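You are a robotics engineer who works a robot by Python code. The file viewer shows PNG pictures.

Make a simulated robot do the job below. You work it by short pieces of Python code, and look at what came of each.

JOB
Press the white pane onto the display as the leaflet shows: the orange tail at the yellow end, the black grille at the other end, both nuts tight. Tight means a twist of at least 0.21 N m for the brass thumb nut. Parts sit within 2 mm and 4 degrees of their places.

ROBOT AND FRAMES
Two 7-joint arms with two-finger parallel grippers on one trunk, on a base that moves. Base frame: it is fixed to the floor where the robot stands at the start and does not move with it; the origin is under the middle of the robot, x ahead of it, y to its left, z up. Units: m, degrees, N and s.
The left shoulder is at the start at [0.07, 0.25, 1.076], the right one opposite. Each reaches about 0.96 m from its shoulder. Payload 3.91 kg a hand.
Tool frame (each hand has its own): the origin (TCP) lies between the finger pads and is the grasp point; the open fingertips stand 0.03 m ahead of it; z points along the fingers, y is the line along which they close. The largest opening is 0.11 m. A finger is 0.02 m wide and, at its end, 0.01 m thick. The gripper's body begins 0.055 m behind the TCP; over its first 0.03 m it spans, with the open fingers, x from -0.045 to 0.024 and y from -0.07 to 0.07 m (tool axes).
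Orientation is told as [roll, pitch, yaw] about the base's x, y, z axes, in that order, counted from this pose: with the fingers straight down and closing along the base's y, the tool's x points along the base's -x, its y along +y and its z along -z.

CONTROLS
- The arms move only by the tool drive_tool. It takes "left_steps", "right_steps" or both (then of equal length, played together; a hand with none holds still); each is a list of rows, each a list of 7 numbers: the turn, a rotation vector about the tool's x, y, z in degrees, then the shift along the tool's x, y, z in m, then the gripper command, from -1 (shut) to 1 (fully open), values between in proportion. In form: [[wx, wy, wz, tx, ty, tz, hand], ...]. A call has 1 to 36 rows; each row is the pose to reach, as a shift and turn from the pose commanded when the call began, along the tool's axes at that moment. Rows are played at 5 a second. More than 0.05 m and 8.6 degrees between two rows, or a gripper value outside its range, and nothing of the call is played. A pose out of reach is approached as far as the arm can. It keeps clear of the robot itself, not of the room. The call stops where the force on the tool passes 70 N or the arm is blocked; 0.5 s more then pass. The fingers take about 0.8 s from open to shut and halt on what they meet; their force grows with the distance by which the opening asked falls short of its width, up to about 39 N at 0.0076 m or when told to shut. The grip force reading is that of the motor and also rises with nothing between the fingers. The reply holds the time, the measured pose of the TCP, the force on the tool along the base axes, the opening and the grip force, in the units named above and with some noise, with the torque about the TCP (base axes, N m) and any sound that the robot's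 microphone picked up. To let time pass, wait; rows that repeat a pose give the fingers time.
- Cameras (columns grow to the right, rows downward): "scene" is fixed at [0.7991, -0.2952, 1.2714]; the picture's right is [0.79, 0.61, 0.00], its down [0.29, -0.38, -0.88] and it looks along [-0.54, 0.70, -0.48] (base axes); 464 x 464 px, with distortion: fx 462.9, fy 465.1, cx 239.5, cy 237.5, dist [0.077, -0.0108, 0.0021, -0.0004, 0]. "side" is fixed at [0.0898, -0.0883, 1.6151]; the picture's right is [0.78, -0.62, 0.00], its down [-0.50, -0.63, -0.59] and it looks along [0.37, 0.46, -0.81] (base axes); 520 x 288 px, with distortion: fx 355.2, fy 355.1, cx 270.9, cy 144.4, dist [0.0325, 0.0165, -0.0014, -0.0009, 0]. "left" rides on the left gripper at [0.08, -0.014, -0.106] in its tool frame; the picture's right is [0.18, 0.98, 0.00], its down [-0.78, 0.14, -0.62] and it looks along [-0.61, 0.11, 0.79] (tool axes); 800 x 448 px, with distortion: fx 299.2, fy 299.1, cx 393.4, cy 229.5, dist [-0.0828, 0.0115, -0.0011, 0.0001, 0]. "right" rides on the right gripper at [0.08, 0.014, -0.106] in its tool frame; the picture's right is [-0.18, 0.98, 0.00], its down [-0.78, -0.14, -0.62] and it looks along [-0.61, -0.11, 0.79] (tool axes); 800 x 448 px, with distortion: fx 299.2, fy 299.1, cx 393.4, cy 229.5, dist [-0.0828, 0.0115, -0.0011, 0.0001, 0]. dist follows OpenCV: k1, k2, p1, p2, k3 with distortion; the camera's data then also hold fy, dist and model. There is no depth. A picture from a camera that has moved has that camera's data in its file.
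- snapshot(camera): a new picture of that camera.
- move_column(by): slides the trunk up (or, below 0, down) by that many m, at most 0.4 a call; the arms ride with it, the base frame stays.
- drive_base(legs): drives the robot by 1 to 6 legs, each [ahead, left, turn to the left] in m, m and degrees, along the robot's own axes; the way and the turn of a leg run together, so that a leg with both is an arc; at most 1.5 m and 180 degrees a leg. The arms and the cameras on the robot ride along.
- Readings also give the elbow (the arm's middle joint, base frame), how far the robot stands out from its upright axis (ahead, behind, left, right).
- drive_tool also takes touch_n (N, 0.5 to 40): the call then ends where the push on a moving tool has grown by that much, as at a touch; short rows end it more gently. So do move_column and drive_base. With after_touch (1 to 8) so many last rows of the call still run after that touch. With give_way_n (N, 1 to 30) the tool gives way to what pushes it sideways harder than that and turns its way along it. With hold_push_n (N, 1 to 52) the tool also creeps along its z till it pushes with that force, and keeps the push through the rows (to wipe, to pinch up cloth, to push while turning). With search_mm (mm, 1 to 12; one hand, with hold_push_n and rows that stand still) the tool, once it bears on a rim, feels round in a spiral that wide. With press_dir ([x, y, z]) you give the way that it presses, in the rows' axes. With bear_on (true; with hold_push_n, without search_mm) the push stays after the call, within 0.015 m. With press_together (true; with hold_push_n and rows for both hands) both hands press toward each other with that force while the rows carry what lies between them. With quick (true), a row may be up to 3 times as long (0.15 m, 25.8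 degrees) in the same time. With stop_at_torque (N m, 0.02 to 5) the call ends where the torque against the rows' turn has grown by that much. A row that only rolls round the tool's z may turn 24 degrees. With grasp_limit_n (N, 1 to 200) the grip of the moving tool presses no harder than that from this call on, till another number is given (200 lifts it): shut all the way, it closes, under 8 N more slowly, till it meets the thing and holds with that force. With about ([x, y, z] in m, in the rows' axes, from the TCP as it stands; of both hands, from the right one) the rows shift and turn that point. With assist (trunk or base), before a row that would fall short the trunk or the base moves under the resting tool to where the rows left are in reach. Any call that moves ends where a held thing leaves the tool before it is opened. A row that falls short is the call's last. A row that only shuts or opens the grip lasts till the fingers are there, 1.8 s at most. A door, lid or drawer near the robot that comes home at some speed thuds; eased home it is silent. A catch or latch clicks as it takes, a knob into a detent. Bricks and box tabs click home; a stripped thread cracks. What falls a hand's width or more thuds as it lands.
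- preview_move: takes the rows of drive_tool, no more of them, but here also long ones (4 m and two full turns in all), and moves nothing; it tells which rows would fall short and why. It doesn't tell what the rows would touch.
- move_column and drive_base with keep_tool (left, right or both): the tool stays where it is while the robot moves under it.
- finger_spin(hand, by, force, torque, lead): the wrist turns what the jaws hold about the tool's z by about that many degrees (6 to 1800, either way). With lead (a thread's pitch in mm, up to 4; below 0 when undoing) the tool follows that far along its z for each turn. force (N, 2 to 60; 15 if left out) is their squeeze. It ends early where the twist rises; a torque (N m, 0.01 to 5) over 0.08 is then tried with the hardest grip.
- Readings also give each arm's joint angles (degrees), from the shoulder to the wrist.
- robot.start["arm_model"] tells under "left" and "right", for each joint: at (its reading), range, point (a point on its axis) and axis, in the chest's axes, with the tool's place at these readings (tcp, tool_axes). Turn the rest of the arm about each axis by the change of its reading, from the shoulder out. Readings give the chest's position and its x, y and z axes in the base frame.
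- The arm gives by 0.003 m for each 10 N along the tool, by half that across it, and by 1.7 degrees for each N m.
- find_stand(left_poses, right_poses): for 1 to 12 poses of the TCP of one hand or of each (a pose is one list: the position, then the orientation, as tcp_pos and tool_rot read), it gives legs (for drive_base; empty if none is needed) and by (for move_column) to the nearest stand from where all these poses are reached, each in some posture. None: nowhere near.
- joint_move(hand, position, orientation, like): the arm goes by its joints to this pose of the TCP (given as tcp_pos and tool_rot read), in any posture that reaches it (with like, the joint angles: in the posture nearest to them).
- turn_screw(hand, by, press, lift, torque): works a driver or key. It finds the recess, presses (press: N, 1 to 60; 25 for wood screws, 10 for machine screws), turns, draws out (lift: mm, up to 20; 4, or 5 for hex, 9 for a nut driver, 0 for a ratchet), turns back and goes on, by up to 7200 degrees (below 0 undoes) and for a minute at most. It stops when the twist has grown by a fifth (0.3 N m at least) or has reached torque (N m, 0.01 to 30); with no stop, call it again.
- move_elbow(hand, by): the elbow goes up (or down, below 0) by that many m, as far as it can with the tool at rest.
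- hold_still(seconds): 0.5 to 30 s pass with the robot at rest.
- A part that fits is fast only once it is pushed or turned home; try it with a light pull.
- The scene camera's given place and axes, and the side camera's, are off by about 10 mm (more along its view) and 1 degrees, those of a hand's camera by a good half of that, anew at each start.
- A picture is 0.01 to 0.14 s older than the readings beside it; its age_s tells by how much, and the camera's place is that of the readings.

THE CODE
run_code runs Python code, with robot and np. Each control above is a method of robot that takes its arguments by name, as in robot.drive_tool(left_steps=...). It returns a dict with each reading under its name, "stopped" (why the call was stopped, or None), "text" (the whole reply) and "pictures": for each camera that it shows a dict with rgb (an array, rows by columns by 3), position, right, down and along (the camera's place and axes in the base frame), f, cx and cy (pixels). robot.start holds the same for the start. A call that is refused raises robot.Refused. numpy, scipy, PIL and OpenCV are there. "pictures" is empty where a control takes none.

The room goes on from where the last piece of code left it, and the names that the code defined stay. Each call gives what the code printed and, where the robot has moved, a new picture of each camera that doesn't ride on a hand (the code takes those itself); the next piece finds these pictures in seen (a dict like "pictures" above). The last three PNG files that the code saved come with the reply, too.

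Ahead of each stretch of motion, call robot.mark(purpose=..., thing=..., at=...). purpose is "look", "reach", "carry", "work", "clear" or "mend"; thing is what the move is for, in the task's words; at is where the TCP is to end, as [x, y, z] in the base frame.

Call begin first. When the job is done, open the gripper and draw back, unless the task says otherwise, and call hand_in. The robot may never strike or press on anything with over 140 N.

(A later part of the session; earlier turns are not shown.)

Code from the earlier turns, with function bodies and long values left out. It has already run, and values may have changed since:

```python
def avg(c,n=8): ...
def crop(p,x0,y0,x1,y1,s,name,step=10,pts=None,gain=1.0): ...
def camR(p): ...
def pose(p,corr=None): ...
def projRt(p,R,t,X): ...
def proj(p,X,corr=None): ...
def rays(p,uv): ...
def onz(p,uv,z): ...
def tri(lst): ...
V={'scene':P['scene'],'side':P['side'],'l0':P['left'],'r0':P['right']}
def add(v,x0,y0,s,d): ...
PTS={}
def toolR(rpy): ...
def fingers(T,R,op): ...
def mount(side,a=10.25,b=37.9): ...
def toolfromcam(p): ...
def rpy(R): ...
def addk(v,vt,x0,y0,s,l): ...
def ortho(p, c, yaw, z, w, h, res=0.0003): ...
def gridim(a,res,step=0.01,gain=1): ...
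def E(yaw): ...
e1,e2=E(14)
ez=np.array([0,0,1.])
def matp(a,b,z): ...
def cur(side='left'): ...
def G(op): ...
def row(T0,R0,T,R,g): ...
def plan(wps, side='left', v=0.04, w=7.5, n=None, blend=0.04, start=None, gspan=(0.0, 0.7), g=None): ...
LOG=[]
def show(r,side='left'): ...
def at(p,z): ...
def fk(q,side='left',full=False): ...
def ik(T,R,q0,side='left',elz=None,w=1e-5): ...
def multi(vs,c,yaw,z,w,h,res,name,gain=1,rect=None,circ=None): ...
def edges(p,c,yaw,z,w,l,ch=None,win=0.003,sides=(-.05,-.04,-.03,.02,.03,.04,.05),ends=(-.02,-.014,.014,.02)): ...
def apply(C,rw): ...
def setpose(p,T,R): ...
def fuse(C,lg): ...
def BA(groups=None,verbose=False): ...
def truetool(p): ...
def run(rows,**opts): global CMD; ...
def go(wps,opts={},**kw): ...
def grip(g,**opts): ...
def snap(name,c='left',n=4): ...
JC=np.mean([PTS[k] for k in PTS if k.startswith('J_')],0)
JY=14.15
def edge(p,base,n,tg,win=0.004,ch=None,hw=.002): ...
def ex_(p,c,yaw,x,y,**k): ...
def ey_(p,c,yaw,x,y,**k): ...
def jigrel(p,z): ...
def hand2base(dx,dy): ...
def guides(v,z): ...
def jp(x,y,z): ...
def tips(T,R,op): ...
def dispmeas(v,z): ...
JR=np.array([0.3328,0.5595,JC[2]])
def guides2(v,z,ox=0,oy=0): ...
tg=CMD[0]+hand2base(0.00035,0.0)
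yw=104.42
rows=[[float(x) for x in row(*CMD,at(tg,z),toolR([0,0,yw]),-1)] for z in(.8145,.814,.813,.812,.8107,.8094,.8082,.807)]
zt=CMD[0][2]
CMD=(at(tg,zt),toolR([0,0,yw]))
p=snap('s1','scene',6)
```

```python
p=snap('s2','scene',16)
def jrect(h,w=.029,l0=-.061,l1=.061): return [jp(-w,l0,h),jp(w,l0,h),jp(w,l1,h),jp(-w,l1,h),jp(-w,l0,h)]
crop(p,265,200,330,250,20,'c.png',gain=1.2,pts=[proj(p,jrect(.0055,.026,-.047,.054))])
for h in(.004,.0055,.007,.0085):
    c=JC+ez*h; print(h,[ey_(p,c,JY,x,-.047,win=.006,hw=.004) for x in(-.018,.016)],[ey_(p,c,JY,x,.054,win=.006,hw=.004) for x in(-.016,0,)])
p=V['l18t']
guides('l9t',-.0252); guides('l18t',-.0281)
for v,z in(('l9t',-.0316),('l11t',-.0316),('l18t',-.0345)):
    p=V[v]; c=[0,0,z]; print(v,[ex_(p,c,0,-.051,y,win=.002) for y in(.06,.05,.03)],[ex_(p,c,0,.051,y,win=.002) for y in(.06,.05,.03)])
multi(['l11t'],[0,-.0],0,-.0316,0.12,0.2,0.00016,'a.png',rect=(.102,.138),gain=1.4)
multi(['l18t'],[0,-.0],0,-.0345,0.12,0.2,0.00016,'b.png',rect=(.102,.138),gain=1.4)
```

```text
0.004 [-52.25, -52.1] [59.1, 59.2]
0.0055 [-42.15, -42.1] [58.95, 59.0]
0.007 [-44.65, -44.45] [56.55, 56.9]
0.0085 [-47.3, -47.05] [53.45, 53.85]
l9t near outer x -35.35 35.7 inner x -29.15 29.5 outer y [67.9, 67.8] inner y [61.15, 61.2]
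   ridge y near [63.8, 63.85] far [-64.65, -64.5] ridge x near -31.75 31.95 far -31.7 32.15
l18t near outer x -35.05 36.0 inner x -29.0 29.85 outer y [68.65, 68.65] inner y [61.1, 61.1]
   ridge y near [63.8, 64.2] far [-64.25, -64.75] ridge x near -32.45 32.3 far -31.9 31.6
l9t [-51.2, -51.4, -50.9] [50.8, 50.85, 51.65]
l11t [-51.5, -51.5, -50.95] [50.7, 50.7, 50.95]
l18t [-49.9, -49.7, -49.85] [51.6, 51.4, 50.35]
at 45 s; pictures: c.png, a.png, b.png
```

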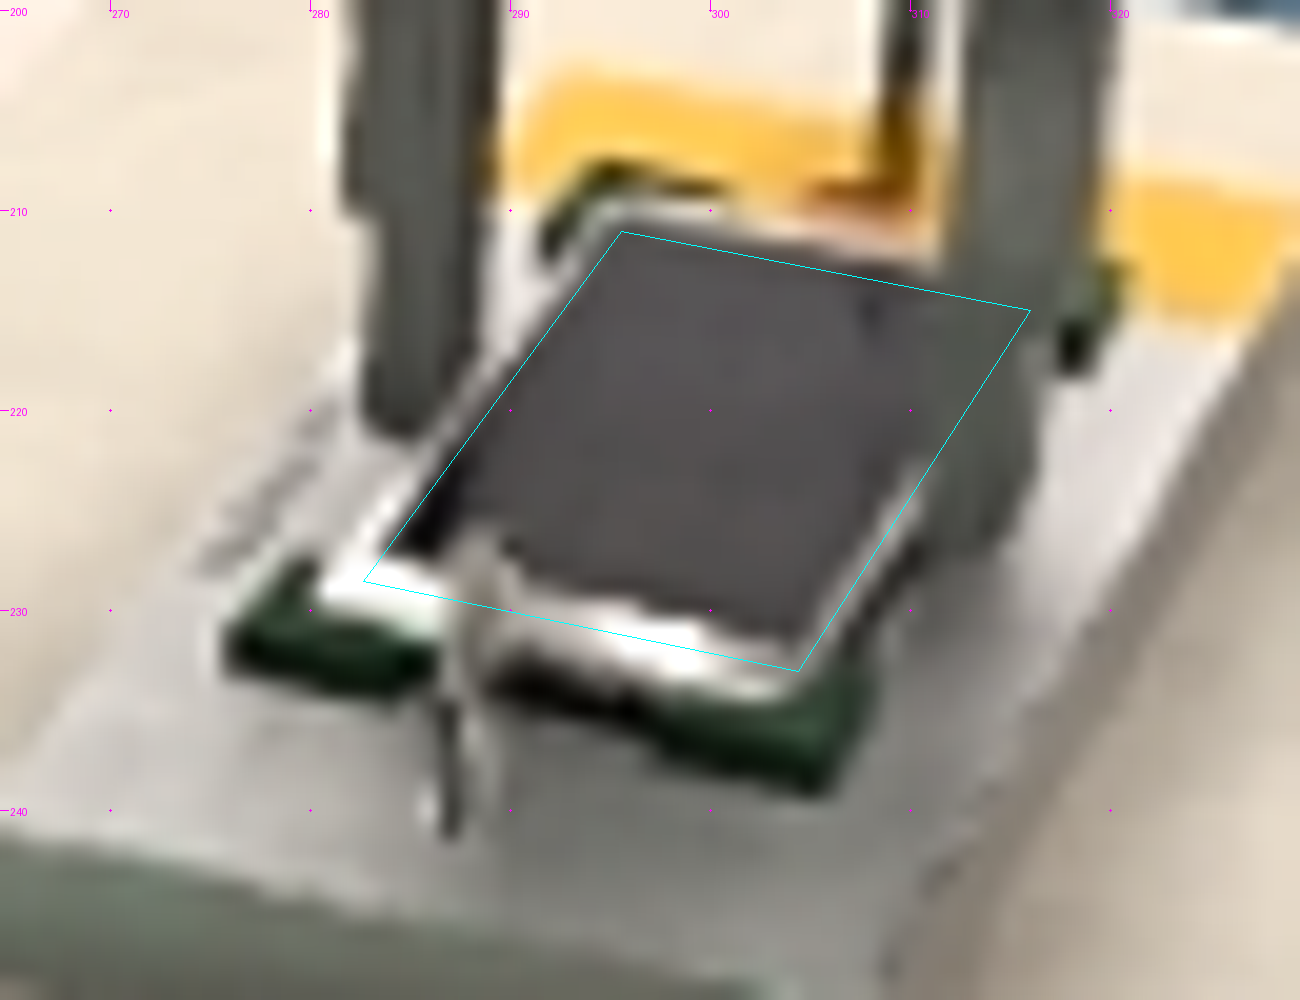

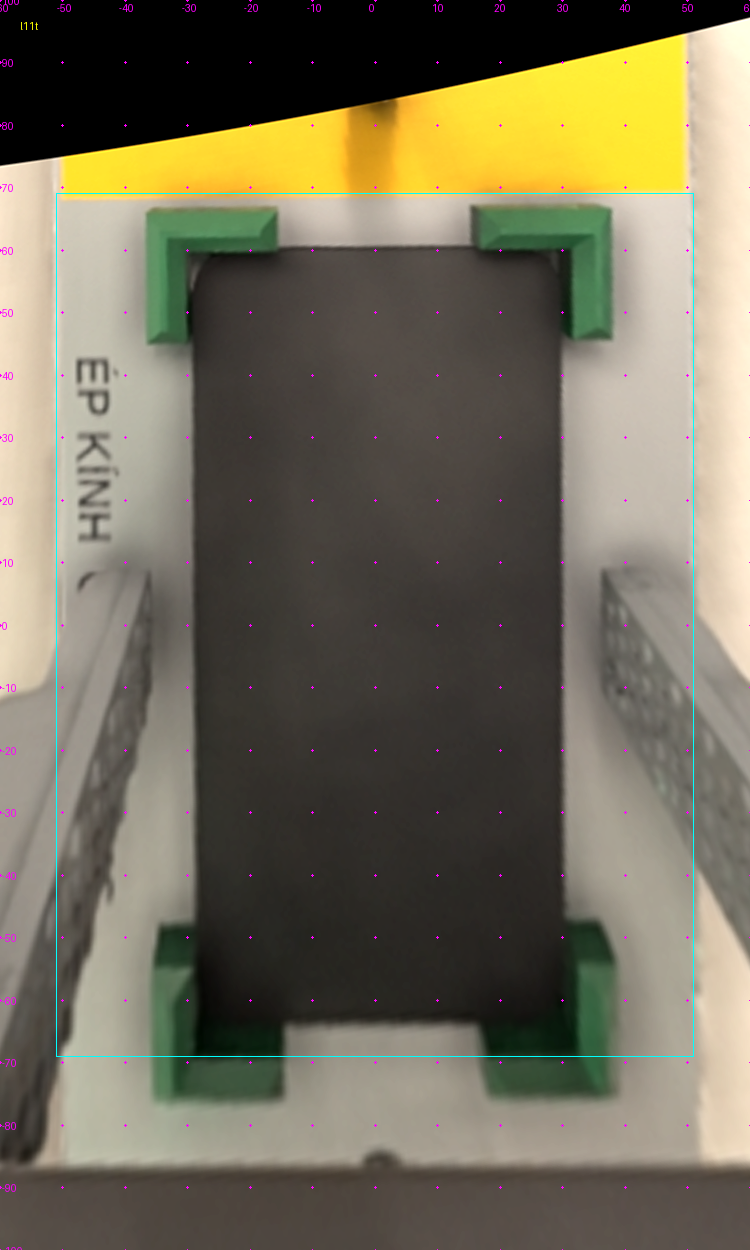

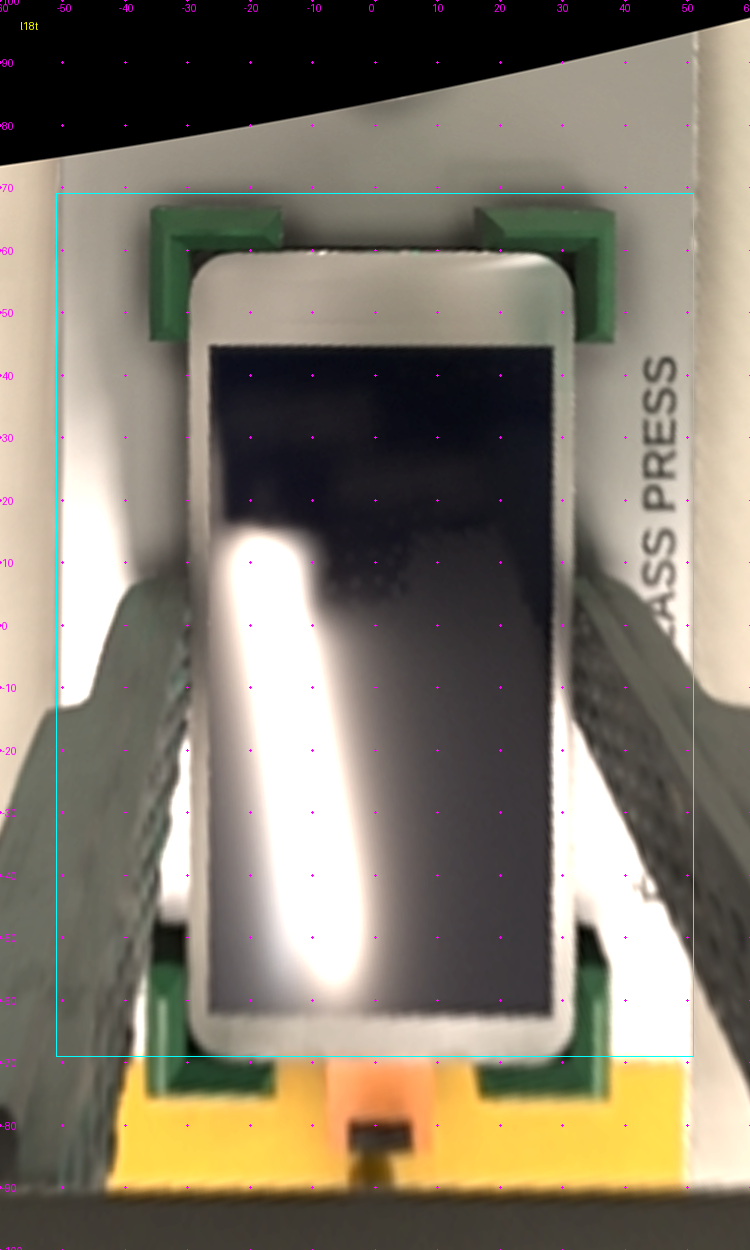

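```python
robot.mark(purpose='work',thing='display',at=[*JR[:2],0.811])
rows=[[0,0,0,0,y,0,-1] for y in(.0002,.0004,.0006,.0007,.0007,.0006,.0006)]
r=run(rows,hold_push_n=3)
zt=CMD[0][2]
p=snap('l19'); dispmeas('l19t',-.027); guides2('l19t',JC[2]+.0092-zt)
crop(p,220,0,570,320,4,'a.png',step=20,gain=1.2)
p=snap('s1','scene',12); crop(p,255,180,340,260,10,'c.png')
for h in(.0055,.007,.0085):
    c=JC+ez*h; print(h,[ey_(p,c,JY,x,-.047,win=.005,hw=.004) for x in(-.018,.016)],[ey_(p,c,JY,x,.054,win=.005,hw=.004) for x in(-.016,0,)])
```

```text
stopped None | t 46.7 | cam-tcp [0.3327 0.561  0.8129] [ -0.16   0.01 104.31] | read [0.3317, 0.5609, 0.8136] [-0.1, 0.2, 104.3]
   F [2.4, 1.5, 3.0] M [0.0, -0.01, -0.14] open 0.0576 grip 11.2 q [58.7, 106.5, -78.4, 121.7, 87.4, -69.4, 120.9]
    {"left joints allow a turn about the tool's z of": [290.0, -50.0]}
   cmd [0.3322 0.561  0.8133] [ -0.13   0.1  104.31] 7 rows
[(-25.75, 26.15), (-24.85, 26.25), (-25.95, 26.1)] [(-54.65, 46.7), (-54.7, 46.6)] centre 0.32 -0.46 yaw -0.08
l19t near x (-35.25, 35.2) -0.02 far x (-35.5, 34.85) -0.32 outer y [68.6, 68.65] [67.05, 67.15] ridge y [63.5, 64.25]
0.0055 [-43.0, -42.95] [58.05, 58.05]
0.007 [-44.65, -44.75] [56.4, 56.4]
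0.0085 [-47.4, -47.3] [53.25, 53.4]
at 47 s; pictures: scene, side, a.png, c.png
```

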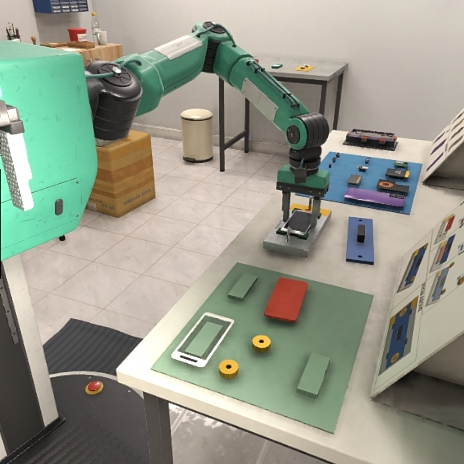

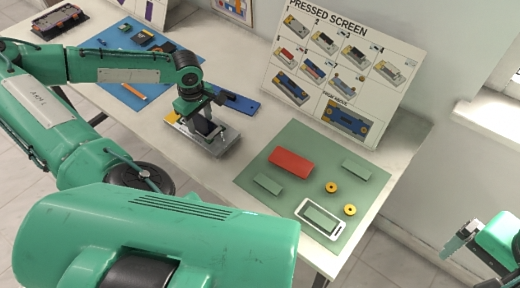

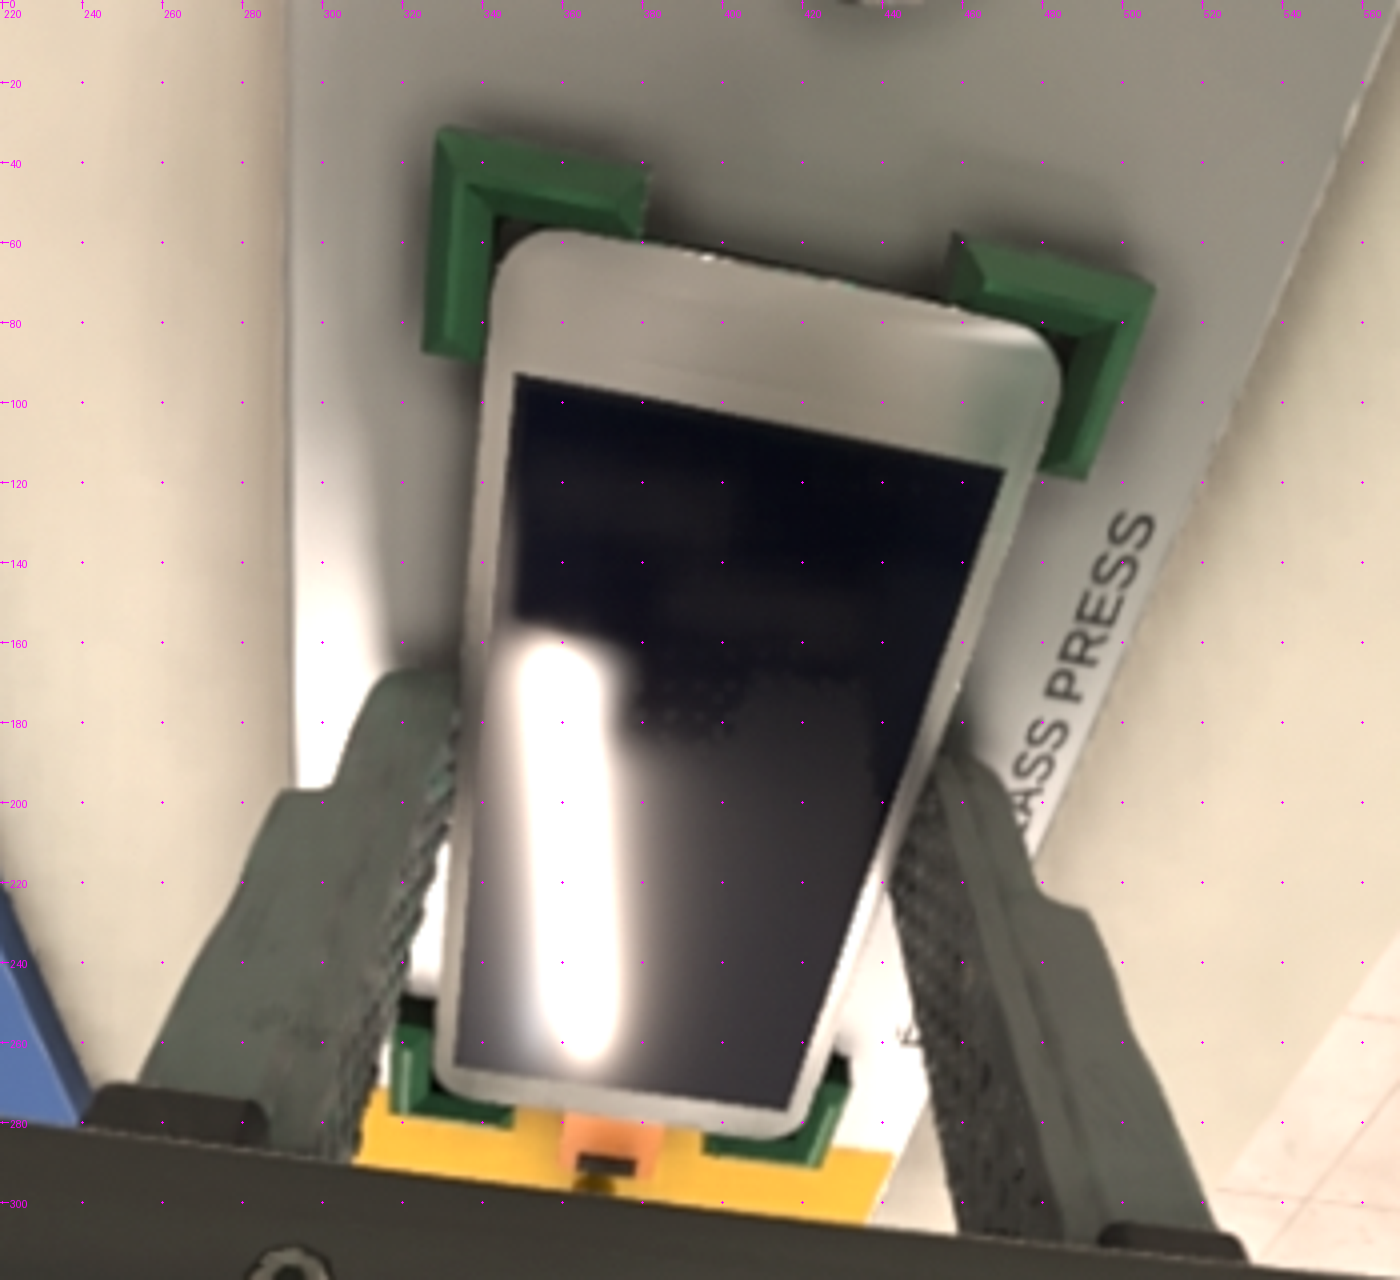

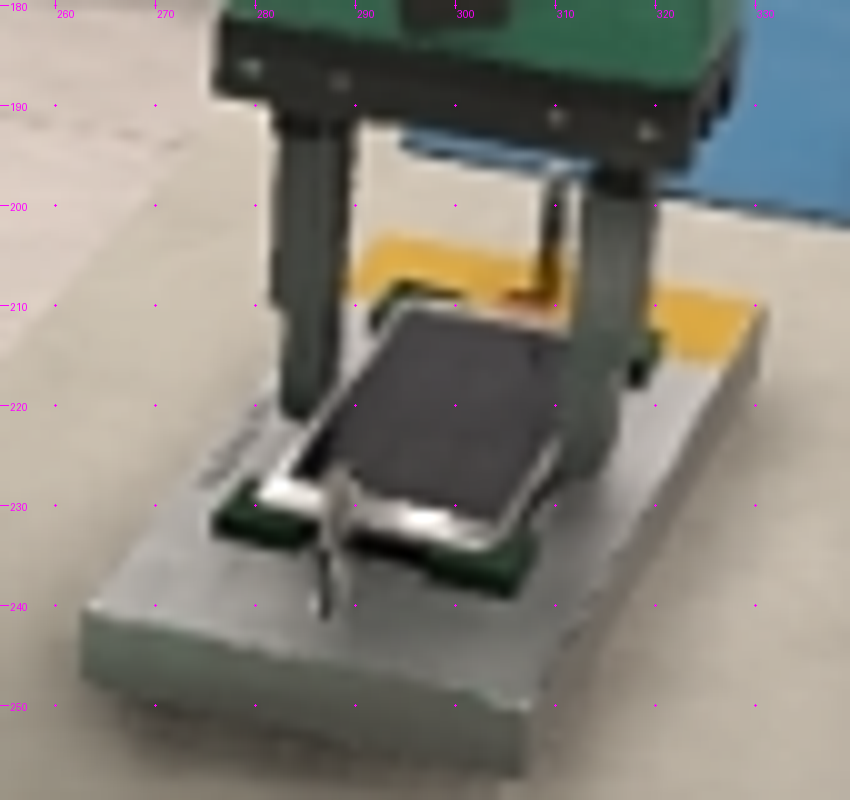

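```python
robot.mark(purpose='clear',thing='display',at=[*JR[:2],0.868])
r=run([[0,0,0,0,-.0003,0,G(0.072)]])
zt=CMD[0][2]
p=snap('l20'); dispmeas('l20t',-.027); guides2('l20t',JC[2]+.0092-zt)
crop(p,220,0,570,320,4,'a.png',step=20,gain=1.2)
p=snap('s1','scene',12); crop(p,255,180,340,260,10,'c.png')
for h in(.0055,.007,.0085):
    c=JC+ez*h; print(h,[ey_(p,c,JY,x,-.047,win=.005,hw=.004) for x in(-.018,.016)],[ey_(p,c,JY,x,.054,win=.005,hw=.004) for x in(-.016,0,)])
```

```text
stopped None | t 47.8 | cam-tcp [0.3318 0.5594 0.8111] [  0.08   0.14 104.76] | read [0.3324, 0.5599, 0.8123] [0.1, 0.2, 104.6]
   F [0.0, 0.4, -0.6] M [-0.02, -0.02, 0.02] open 0.0722 grip 0.0 q [58.6, 106.3, -78.4, 121.6, 87.5, -69.5, 121.3]
    {"left joints allow a turn about the tool's z of": [290.0, -50.0]}
   cmd [0.3325 0.561  0.8133] [ -0.13   0.1  104.31] 1 rows
[(-25.95, 25.55), (-26.35, 25.4), (-27.0, 24.75)] [(-55.7, 46.05), (-54.55, 45.8)] centre -0.6 -1.05 yaw -0.62
l20t near x (-35.8, 35.35) -0.22 far x (-36.35, 34.65) -0.85 outer y [68.4, 68.15] [66.85, 66.75] ridge y [63.65, 63.5]
0.0055 [-46.3, -46.2] [54.75, 54.45]
0.007 [-49.0, -48.85] [51.5, 51.55]
0.0085 [-51.0, -51.0] [55.55, 49.9]
at 48 s; pictures: scene, side, a.png, c.png
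```

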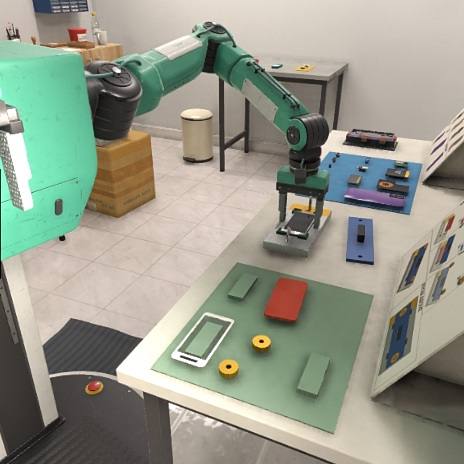

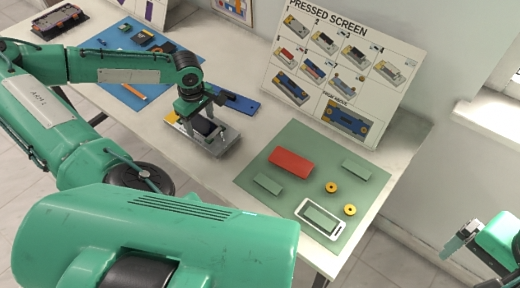

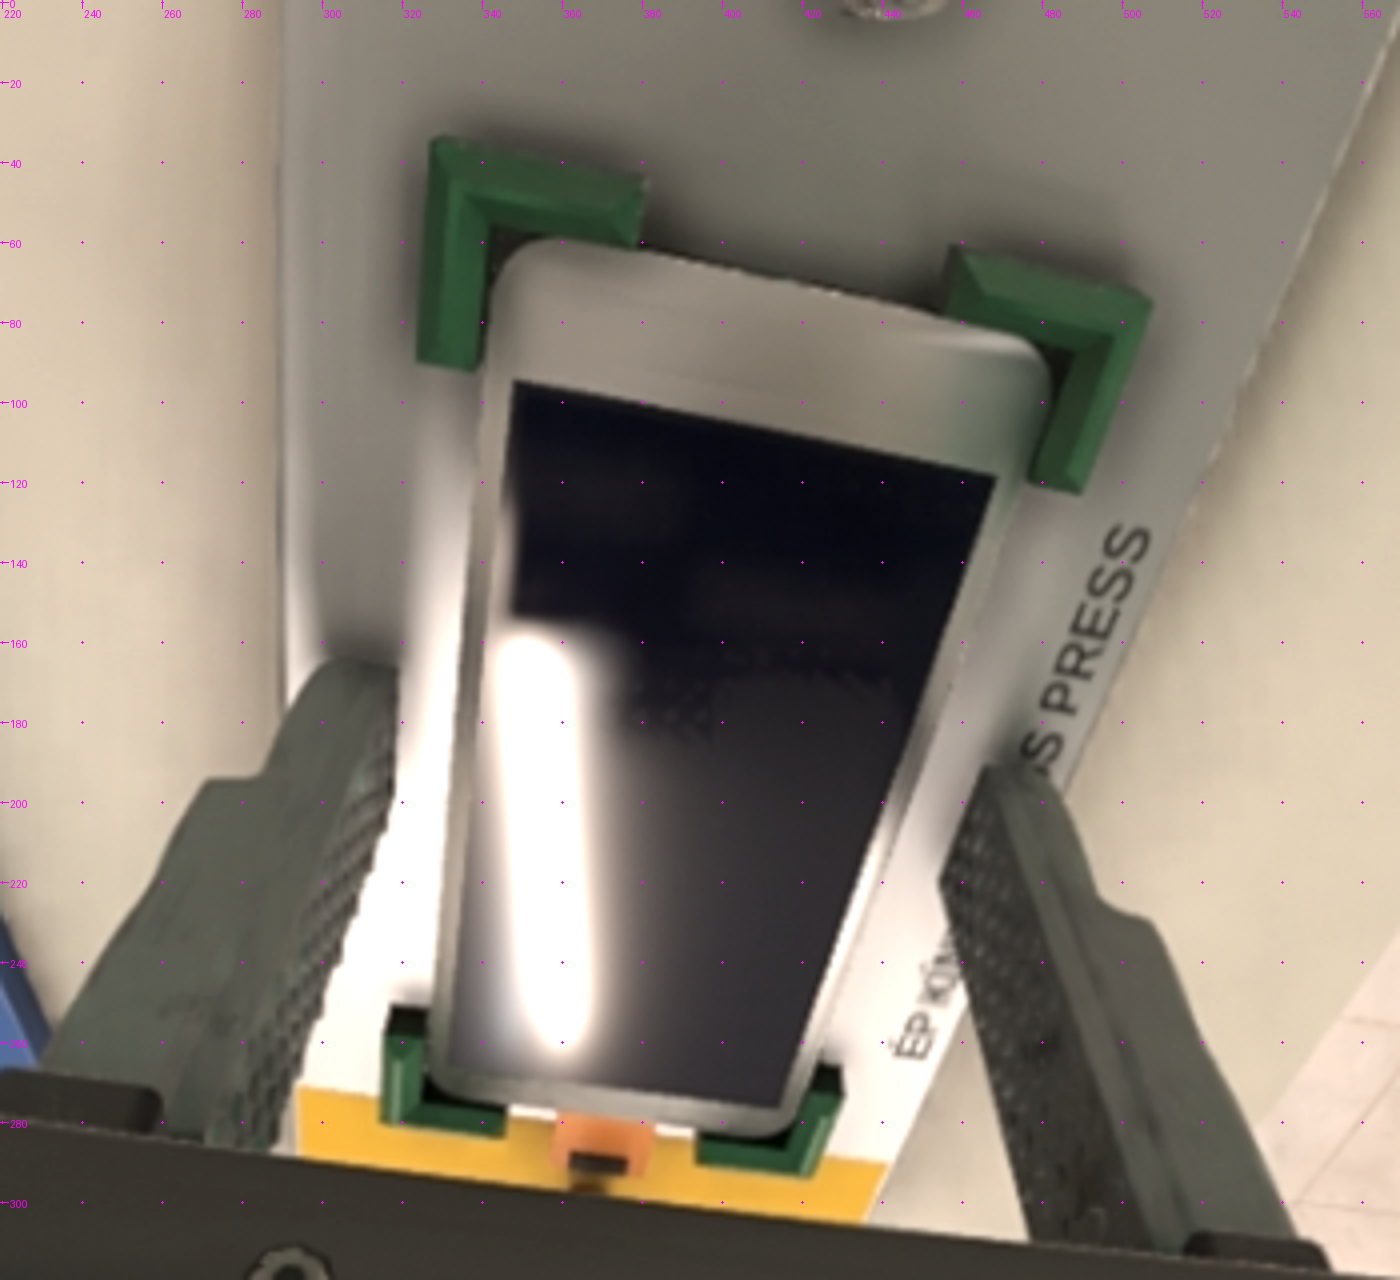

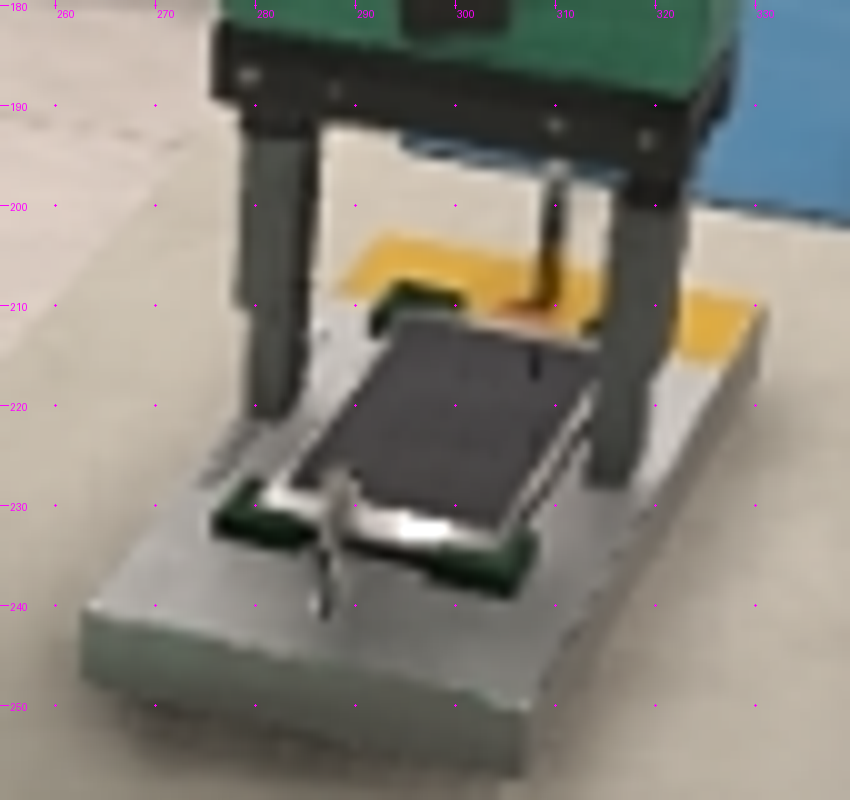

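```python
_plan=plan
def plan(*a,**k):
    rows=_plan(*a,**k); prev=np.zeros(3)
    for rw in rows:
        w=np.array(rw[:3]); n=np.linalg.norm(w)
        if n>90:
            alt=w*(n-360)/n
            if np.linalg.norm(alt-prev)<np.linalg.norm(w-prev): w=alt; rw[:3]=[float(x) for x in w]
        prev=w
    return rows
CMD=fuse(None,LOG[-1])
Wc=np.mean([PTS[k] for k in PTS if k.startswith('W_')],0); PAN=Wc-0.0035*e2; print(PAN)
robot.mark(purpose='reach',thing='white pane',at=[*PAN[:2],0.80])
y0=rpy(CMD[1])[2]
rows=plan([(at(CMD[0],.868),y0),(at(PAN,.862),-76),(at(PAN,.822),-76)],start=CMD,v=0.04,w=8.3,blend=0.03,g=G(0.075))
t=robot.preview_move(left_steps=rows)['text']; print(len(rows),t)
if 'every row' in t:
    r=run(rows)
    p=snap('l21'); zt=fuse(CMD,LOG[-1])[0][2]
    edges(V['l21t'],[0,0],0,.772-zt,.058,.122,sides=(-.045,-.03,.02,.03,.045),win=.002)
    crop(p,150,0,750,330,2,'a.png',step=20,pts=[proj(p,X) for k,X in PTS.items() if k[0] in 'WMnR'])
    multi(['l21t'],[0,0],0,.772-zt,0.09,0.16,0.00014,'c.png',rect=(.058,.122))
```

```text
[0.4122 0.127  0.7721]
27 every row is in reach
stopped None | t 53.6 | cam-tcp [0.4116 0.1272 0.8224] [ -0.14   0.11 -76.16] | read [0.4114, 0.126, 0.823] [-0.2, 0.2, -76.3]
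   F [-0.5, -0.4, 0.4] M [0.0, 0.01, -0.01] open 0.0755 grip 0.0 q [67.7, 39.9, -78.0, 129.4, 75.1, -98.7, 10.3]
    {"left joints allow a turn about the tool's z of": [180.0, -160.0]}
   cmd [0.4122 0.127  0.822 ] [  0.   0. -76.] 27 rows
 -x side [0.55, 0.55, 0.2, 0.1, -0.0]
 +x side [0.8, 0.6, 0.15, 0.1, -0.05]
 -y end  [-1.15, -1.15, -0.8, -0.8]
 +y end  [-1.15, -1.05, -0.85, -0.85]
at 54 s; pictures: scene, side, a.png, c.png
```

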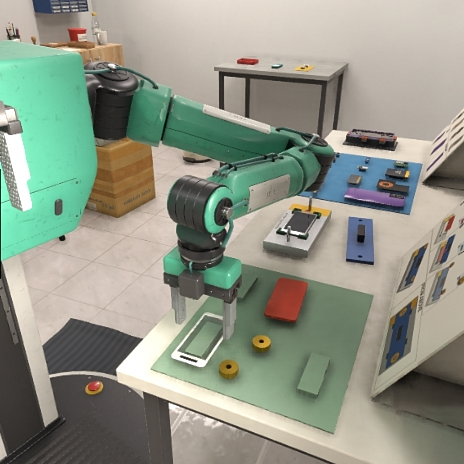

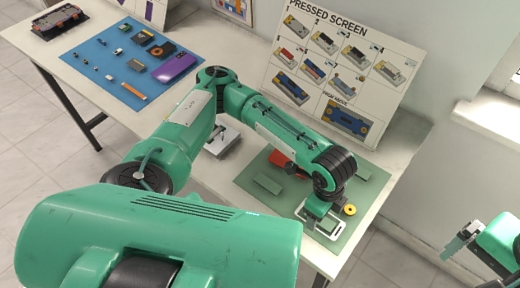

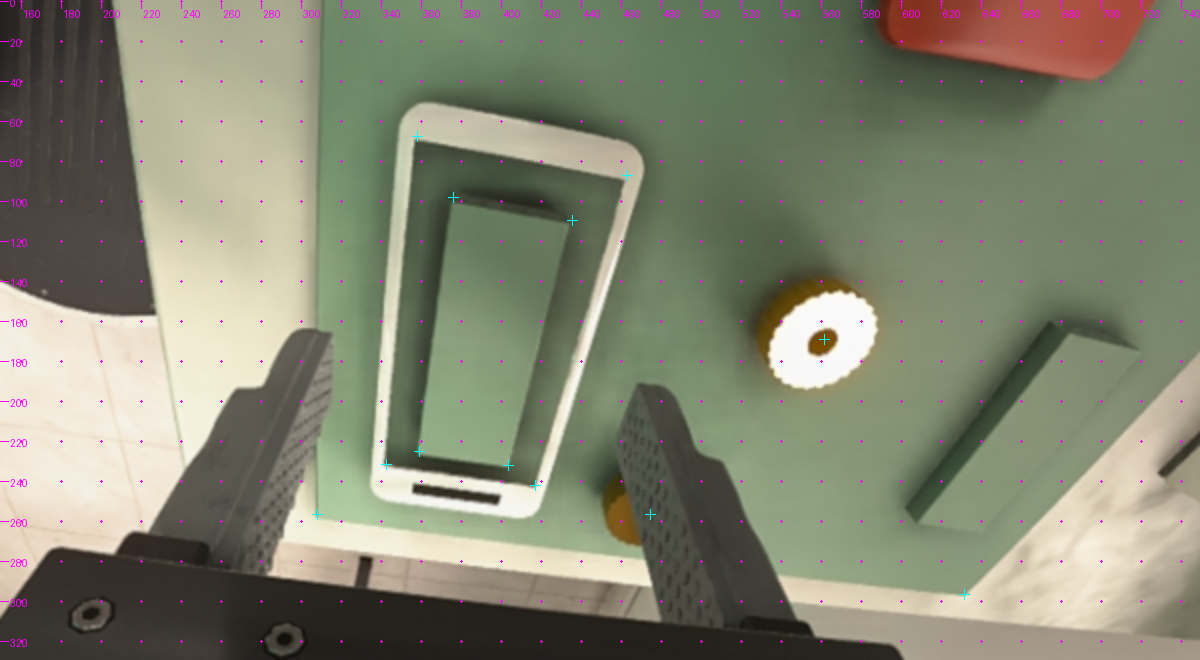

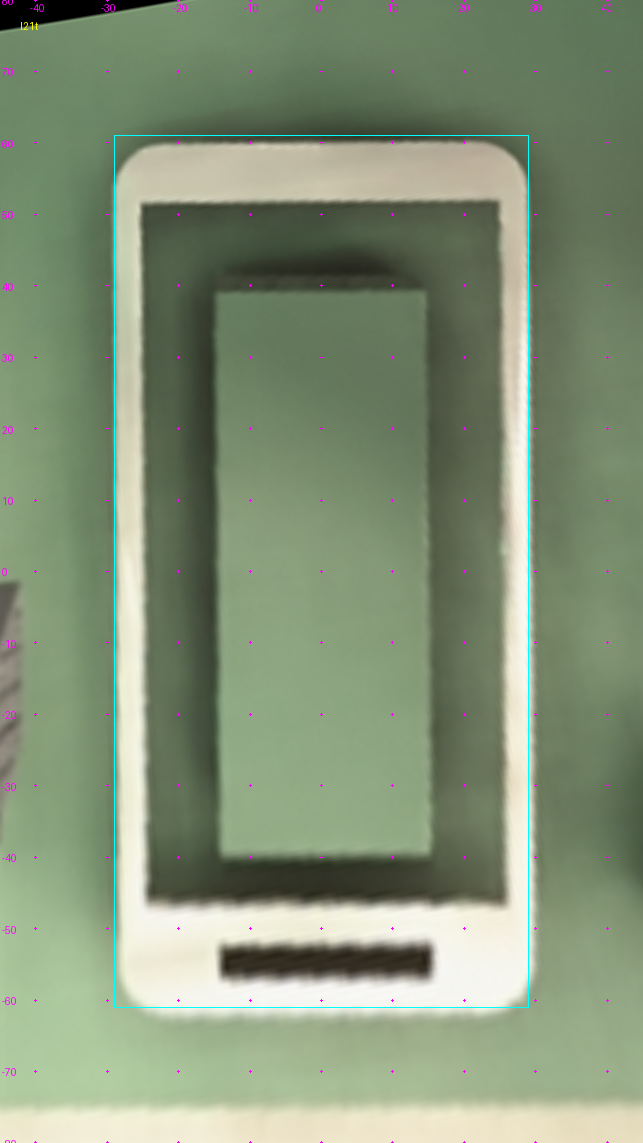

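```python
tg=CMD[0]+hand2base(.0002,-.001); yw=-76+.42
r=go([(at(tg,.812),yw),(at(tg,.7998),yw)],v=0.015,blend=0.005)
p=snap('l22')
edges(V['l22t'],[0,0],0,-.0283,.058,.122,sides=(-.045,-.03,.02,.03,.045),win=.002)
```

```text
stopped None | t 54.7 | cam-tcp [0.4108 0.1257 0.8009] [ -0.22   0.08 -75.64] | read [0.4117, 0.1272, 0.7994] [-0.1, 0.2, -75.7]
   F [-0.1, -0.3, -0.6] M [-0.02, 0.0, -0.03] open 0.0755 grip 0.1 q [65.6, 39.9, -79.6, 128.4, 72.0, -97.1, 10.0]
    {"left joints allow a turn about the tool's z of": [180.0, -170.0]}
   cmd [0.4127 0.1261 0.7998] [  0.     0.   -75.58] 4 rows
 -x side [-0.8, -0.7, -0.55, -0.55, -0.45]
 +x side [-0.45, -0.45, -0.5, -0.45, -0.35]
 -y end  [-0.2, -0.25, -0.4, -0.4]
 +y end  [0.2, 0.2, 0.15, 0.1]
at 55 s; pictures: scene, side
```

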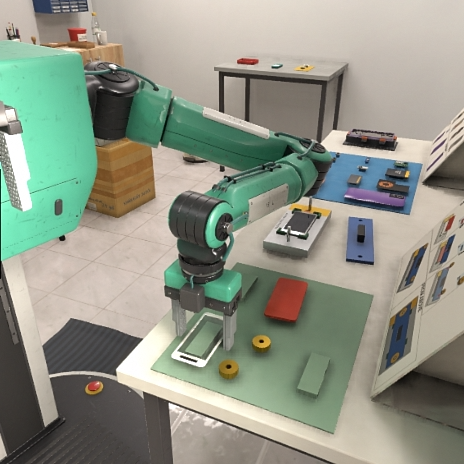

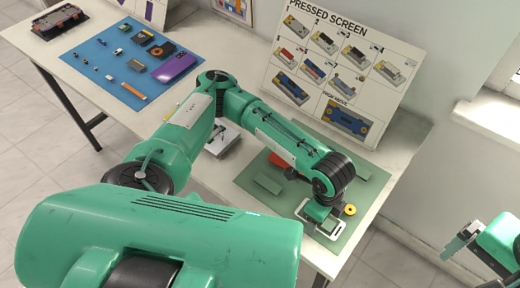

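```python
r=grip(-1,grasp_limit_n=10)
p=snap('l23'); edges(V['l23t'],[0,0],0,-.028,.058,.122,sides=(-.045,-.03,.02,.03,.045),win=.002)
if 0.056<r['left_opening']<0.059:
    JR=np.array([0.3326,0.5586,JC[2]])
    robot.mark(purpose='carry',thing='white pane',at=[*JR[:2],0.815])
    r=go([(at(CMD[0],.862),yw),(at(JR,.872),-76),(at(JR,.8215),-76)],v=0.04,blend=0.035)
    p=snap('l24'); zt=fuse(CMD,LOG[-1])[0][2]
    edges(V['l24t'],[0,0],0,-.028,.058,.122,sides=(-.045,-.03,.02,.03,.045),win=.002)
    guides2('l24t',JC[2]+.0078-zt); jigrel(V['l24t'],JC[2]+.0013-zt)
    crop(p,220,0,570,320,4,'a.png',step=20)
    multi(['l24t'],[0,0],0,JC[2]+.0078-zt,0.12,0.2,0.00016,'b.png',rect=(.071,.1355))
```

```text
stopped None | t 56.5 | cam-tcp [0.4112 0.1255 0.7992] [  0.02  -0.02 -75.72] | read [0.411, 0.1265, 0.7999] [0.0, 0.2, -75.7]
   F [-0.1, 0.1, -0.7] M [-0.01, 0.0, 0.02] open 0.0574 grip 10.2 q [65.6, 39.9, -79.6, 128.6, 71.7, -97.0, 10.1]
    {'left_mean force': [0.17, 0.06, 0.05], 'right_mean force': [0.23, 0.04, -0.03], "left joints allow a turn about the tool's z of": [180.0, -170.0]}
   cmd [0.4127 0.1261 0.7998] [  0.     0.   -75.58] 1 rows
 -x side [0.1, -0.0, 0.15, 0.15, 0.2]
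 +x side [0.45, 0.4, 0.35, 0.4, 0.45]
 -y end  [-0.0, -0.05, -0.25, -0.3]
 +y end  [0.25, 0.25, 0.25, 0.2]
stopped None | t 60.3 | cam-tcp [0.3319 0.5586 0.8209] [  0.11   0.24 -76.22] | read [0.3329, 0.5592, 0.8201] [0.1, 0.4, -76.1]
   F [0.5, 0.1, 0.5] M [-0.03, -0.02, 0.0] open 0.0574 grip 10.1 q [60.3, 106.6, -78.4, 122.2, 87.4, -71.4, -59.2]
    {"left joints allow a turn about the tool's z of": [110.0, -230.0]}
   cmd [0.3326 0.5586 0.8215] [  0.   0. -76.] 16 rows
 -x side [-0.05, -0.1, 0.05, 0.1, 0.15]
 +x side [0.45, 0.35, 0.3, 0.35, 0.3]
 -y end  [0.1, 0.15, -0.05, -0.2]
 +y end  [1.6, 1.65, 0.25, 0.25]
l24t near x (-35.1, 35.45) 0.18 far x (-34.7, 36.25) 0.77 outer y [68.6, 68.7] [68.35, 68.55] ridge y [64.5, 64.55]
 left  [-49.65] [-51.25, -49.95, -50.9]
 right [49.55, 49.7] [50.65, 50.85, 51.9, 53.1, 52.5]
 yellow [69.55, 69.9, 70.05, 70.3]
at 60 s; pictures: scene, side, a.png, b.png
```

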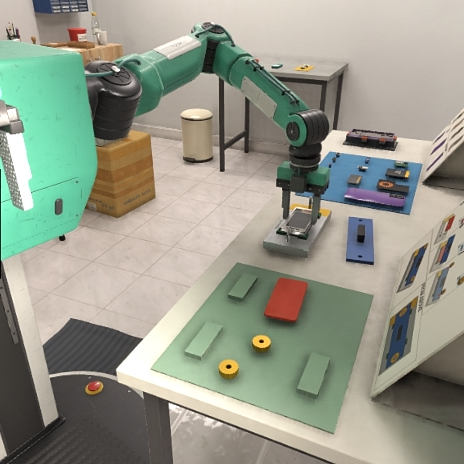

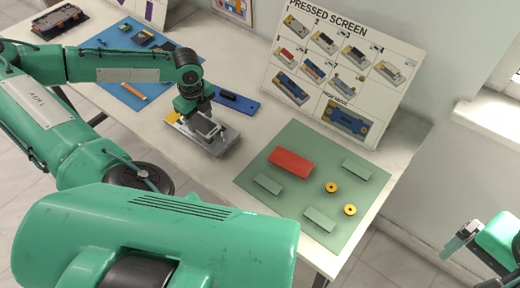

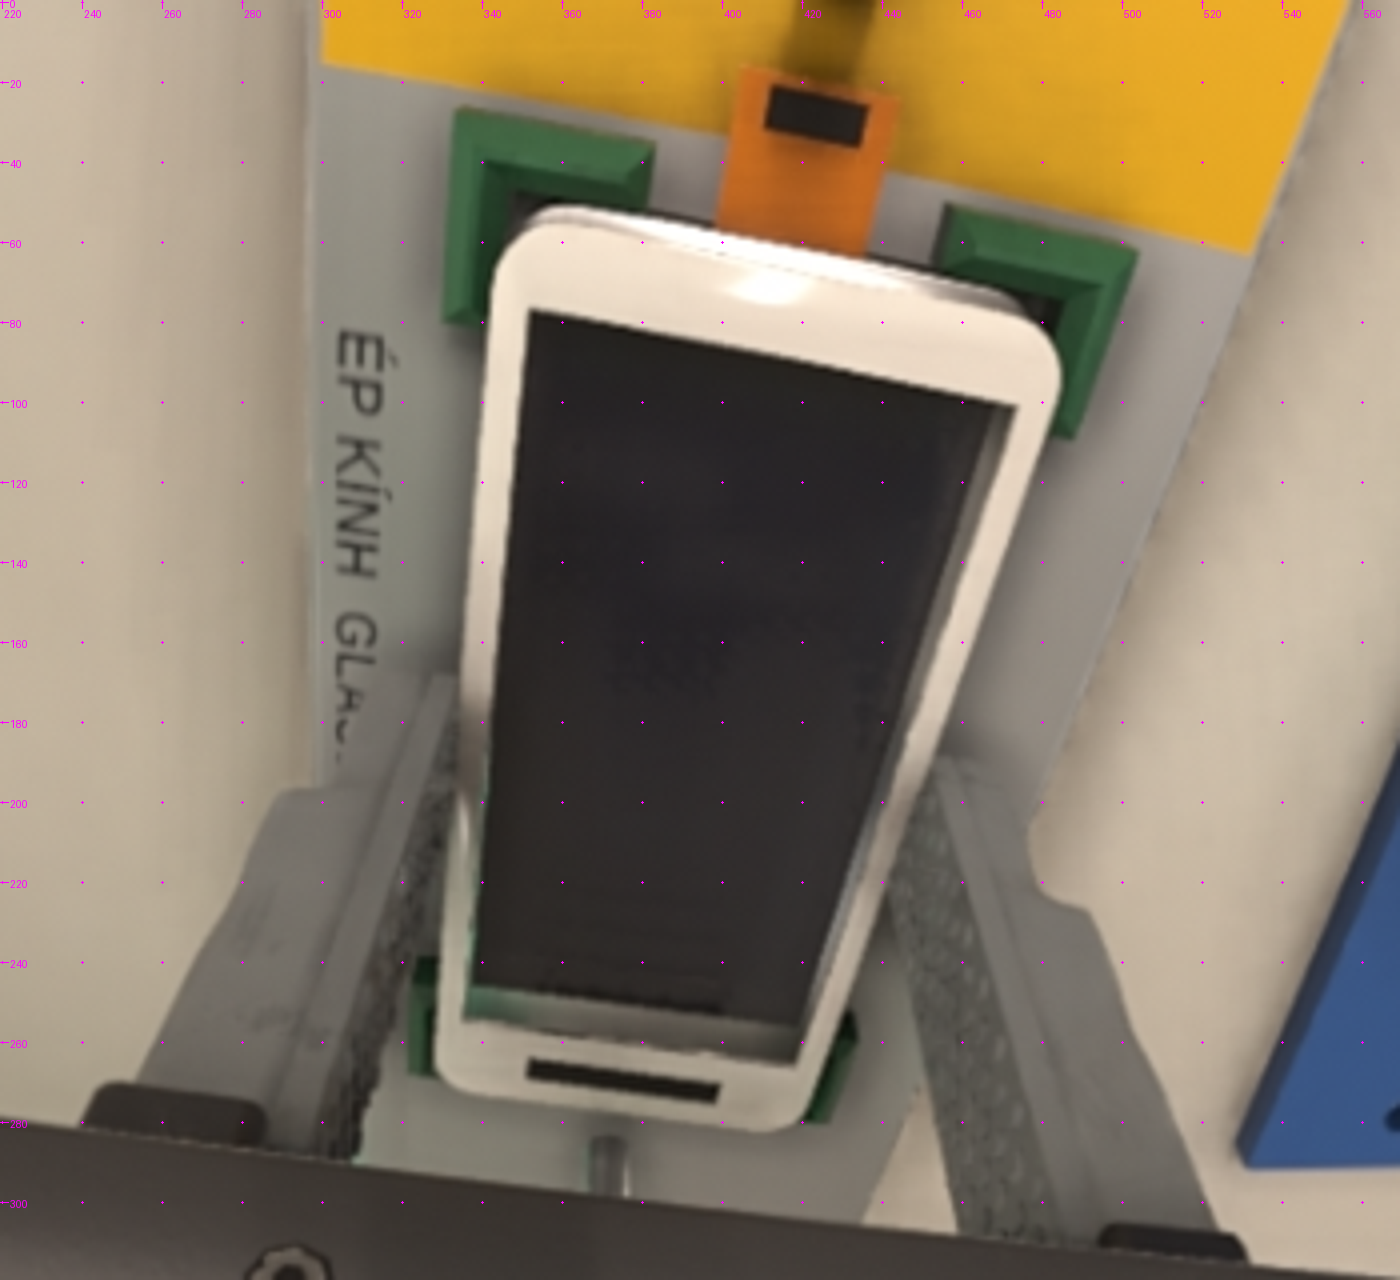

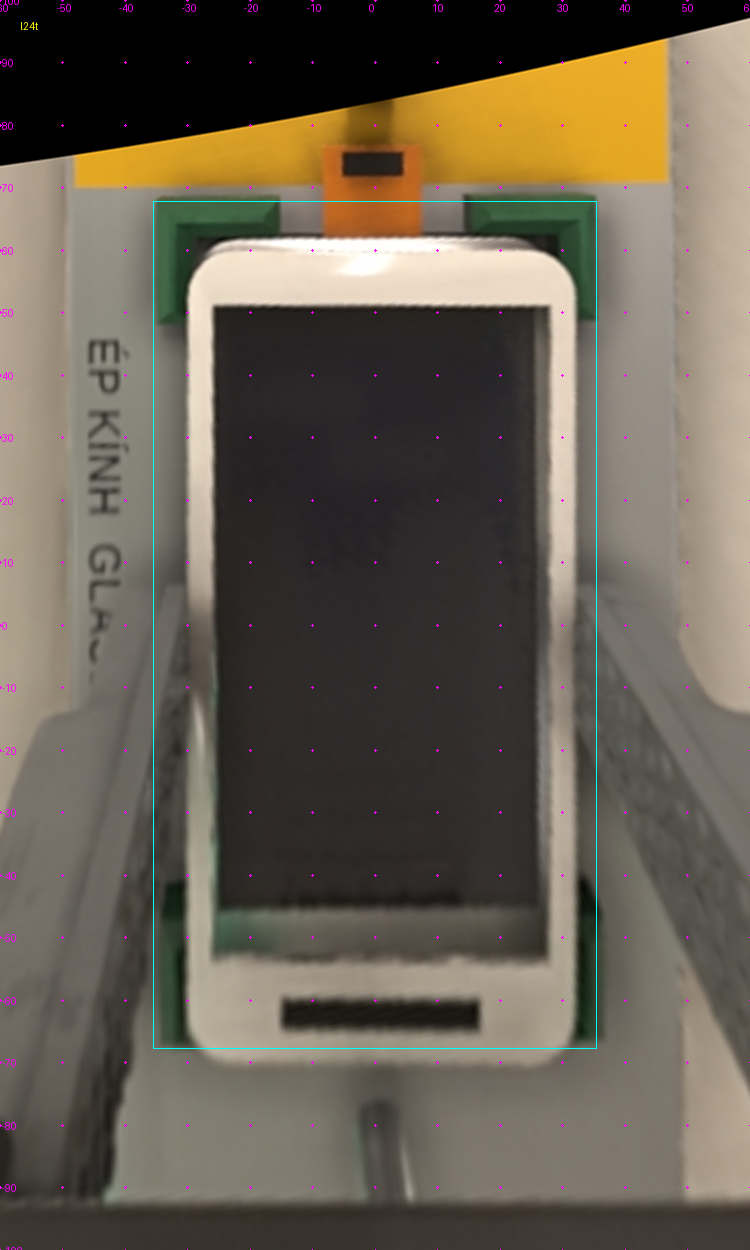

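```python
tg=CMD[0]+hand2base(.00055,.0009); yw=-76+.5
rows=[[float(x) for x in row(*CMD,at(tg,z),toolR([0,0,yw]),-1)] for z in(.821,.820,.8188,.8176,.8164,.8152,.814,.8128)]
r=run(rows,touch_n=2.5)
zt=CMD[0][2]; CMD=(at(tg,zt),toolR([0,0,yw]))
p=snap('l25'); edges(V['l25t'],[0,0],0,-.028,.058,.122,sides=(-.045,-.03,.02,.03,.045),win=.001)
guides2('l25t',JC[2]+.0078-zt); jigrel(V['l25t'],JC[2]+.0013-zt)
crop(p,220,0,570,320,4,'a.png',step=20)
```

```text
stopped stopped in row 8 (left hand): the force on the tool changed by as much as was asked; the commanded pose now lies on the row's line, as far along as the tool got | t 62.4 | cam-tcp [0.3326 0.5598 0.8161] [  0.01   0.35 -75.81] | read [0.3337, 0.5602, 0.8161] [0.0, 0.3, -75.8]
   F [1.2, -1.1, 0.8] M [0.03, 0.06, 0.0] open 0.0574 grip 9.8 q [59.8, 106.1, -78.8, 121.7, 87.1, -70.6, -58.8]
    {"left joints allow a turn about the tool's z of": [110.0, -230.0], 'stopped in row 8 (left hand)': "the force on the tool changed by as much as was asked; the commanded pose now lies on the row's line, as far along as the tool got"}
   cmd [0.3332 0.56   0.8161] [  0.     0.33 -75.8 ] 8 rows
 -x side [-0.05, -0.25, 0.0, 0.1, 0.05]
 +x side [0.35, 0.3, 0.3, 0.3, 0.35]
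 -y end  [-0.05, 0.15, -0.2, -0.35]
 +y end  [0.25, 0.3, 0.25, 0.25]
l25t near x (-36.05, 35.1) -0.47 far x (-36.25, 34.85) -0.7 outer y [67.75, 67.6] [67.4, 67.35] ridge y [63.65, 63.6]
 left  [-50.65] [-51.3, -48.75, -48.85]
 right [49.6, 49.6] [50.4, 51.3, 51.1, 53.0, 50.45]
 yellow [68.75, 68.75, 68.7, 68.7]
at 62 s; pictures: scene, side, a.png
```

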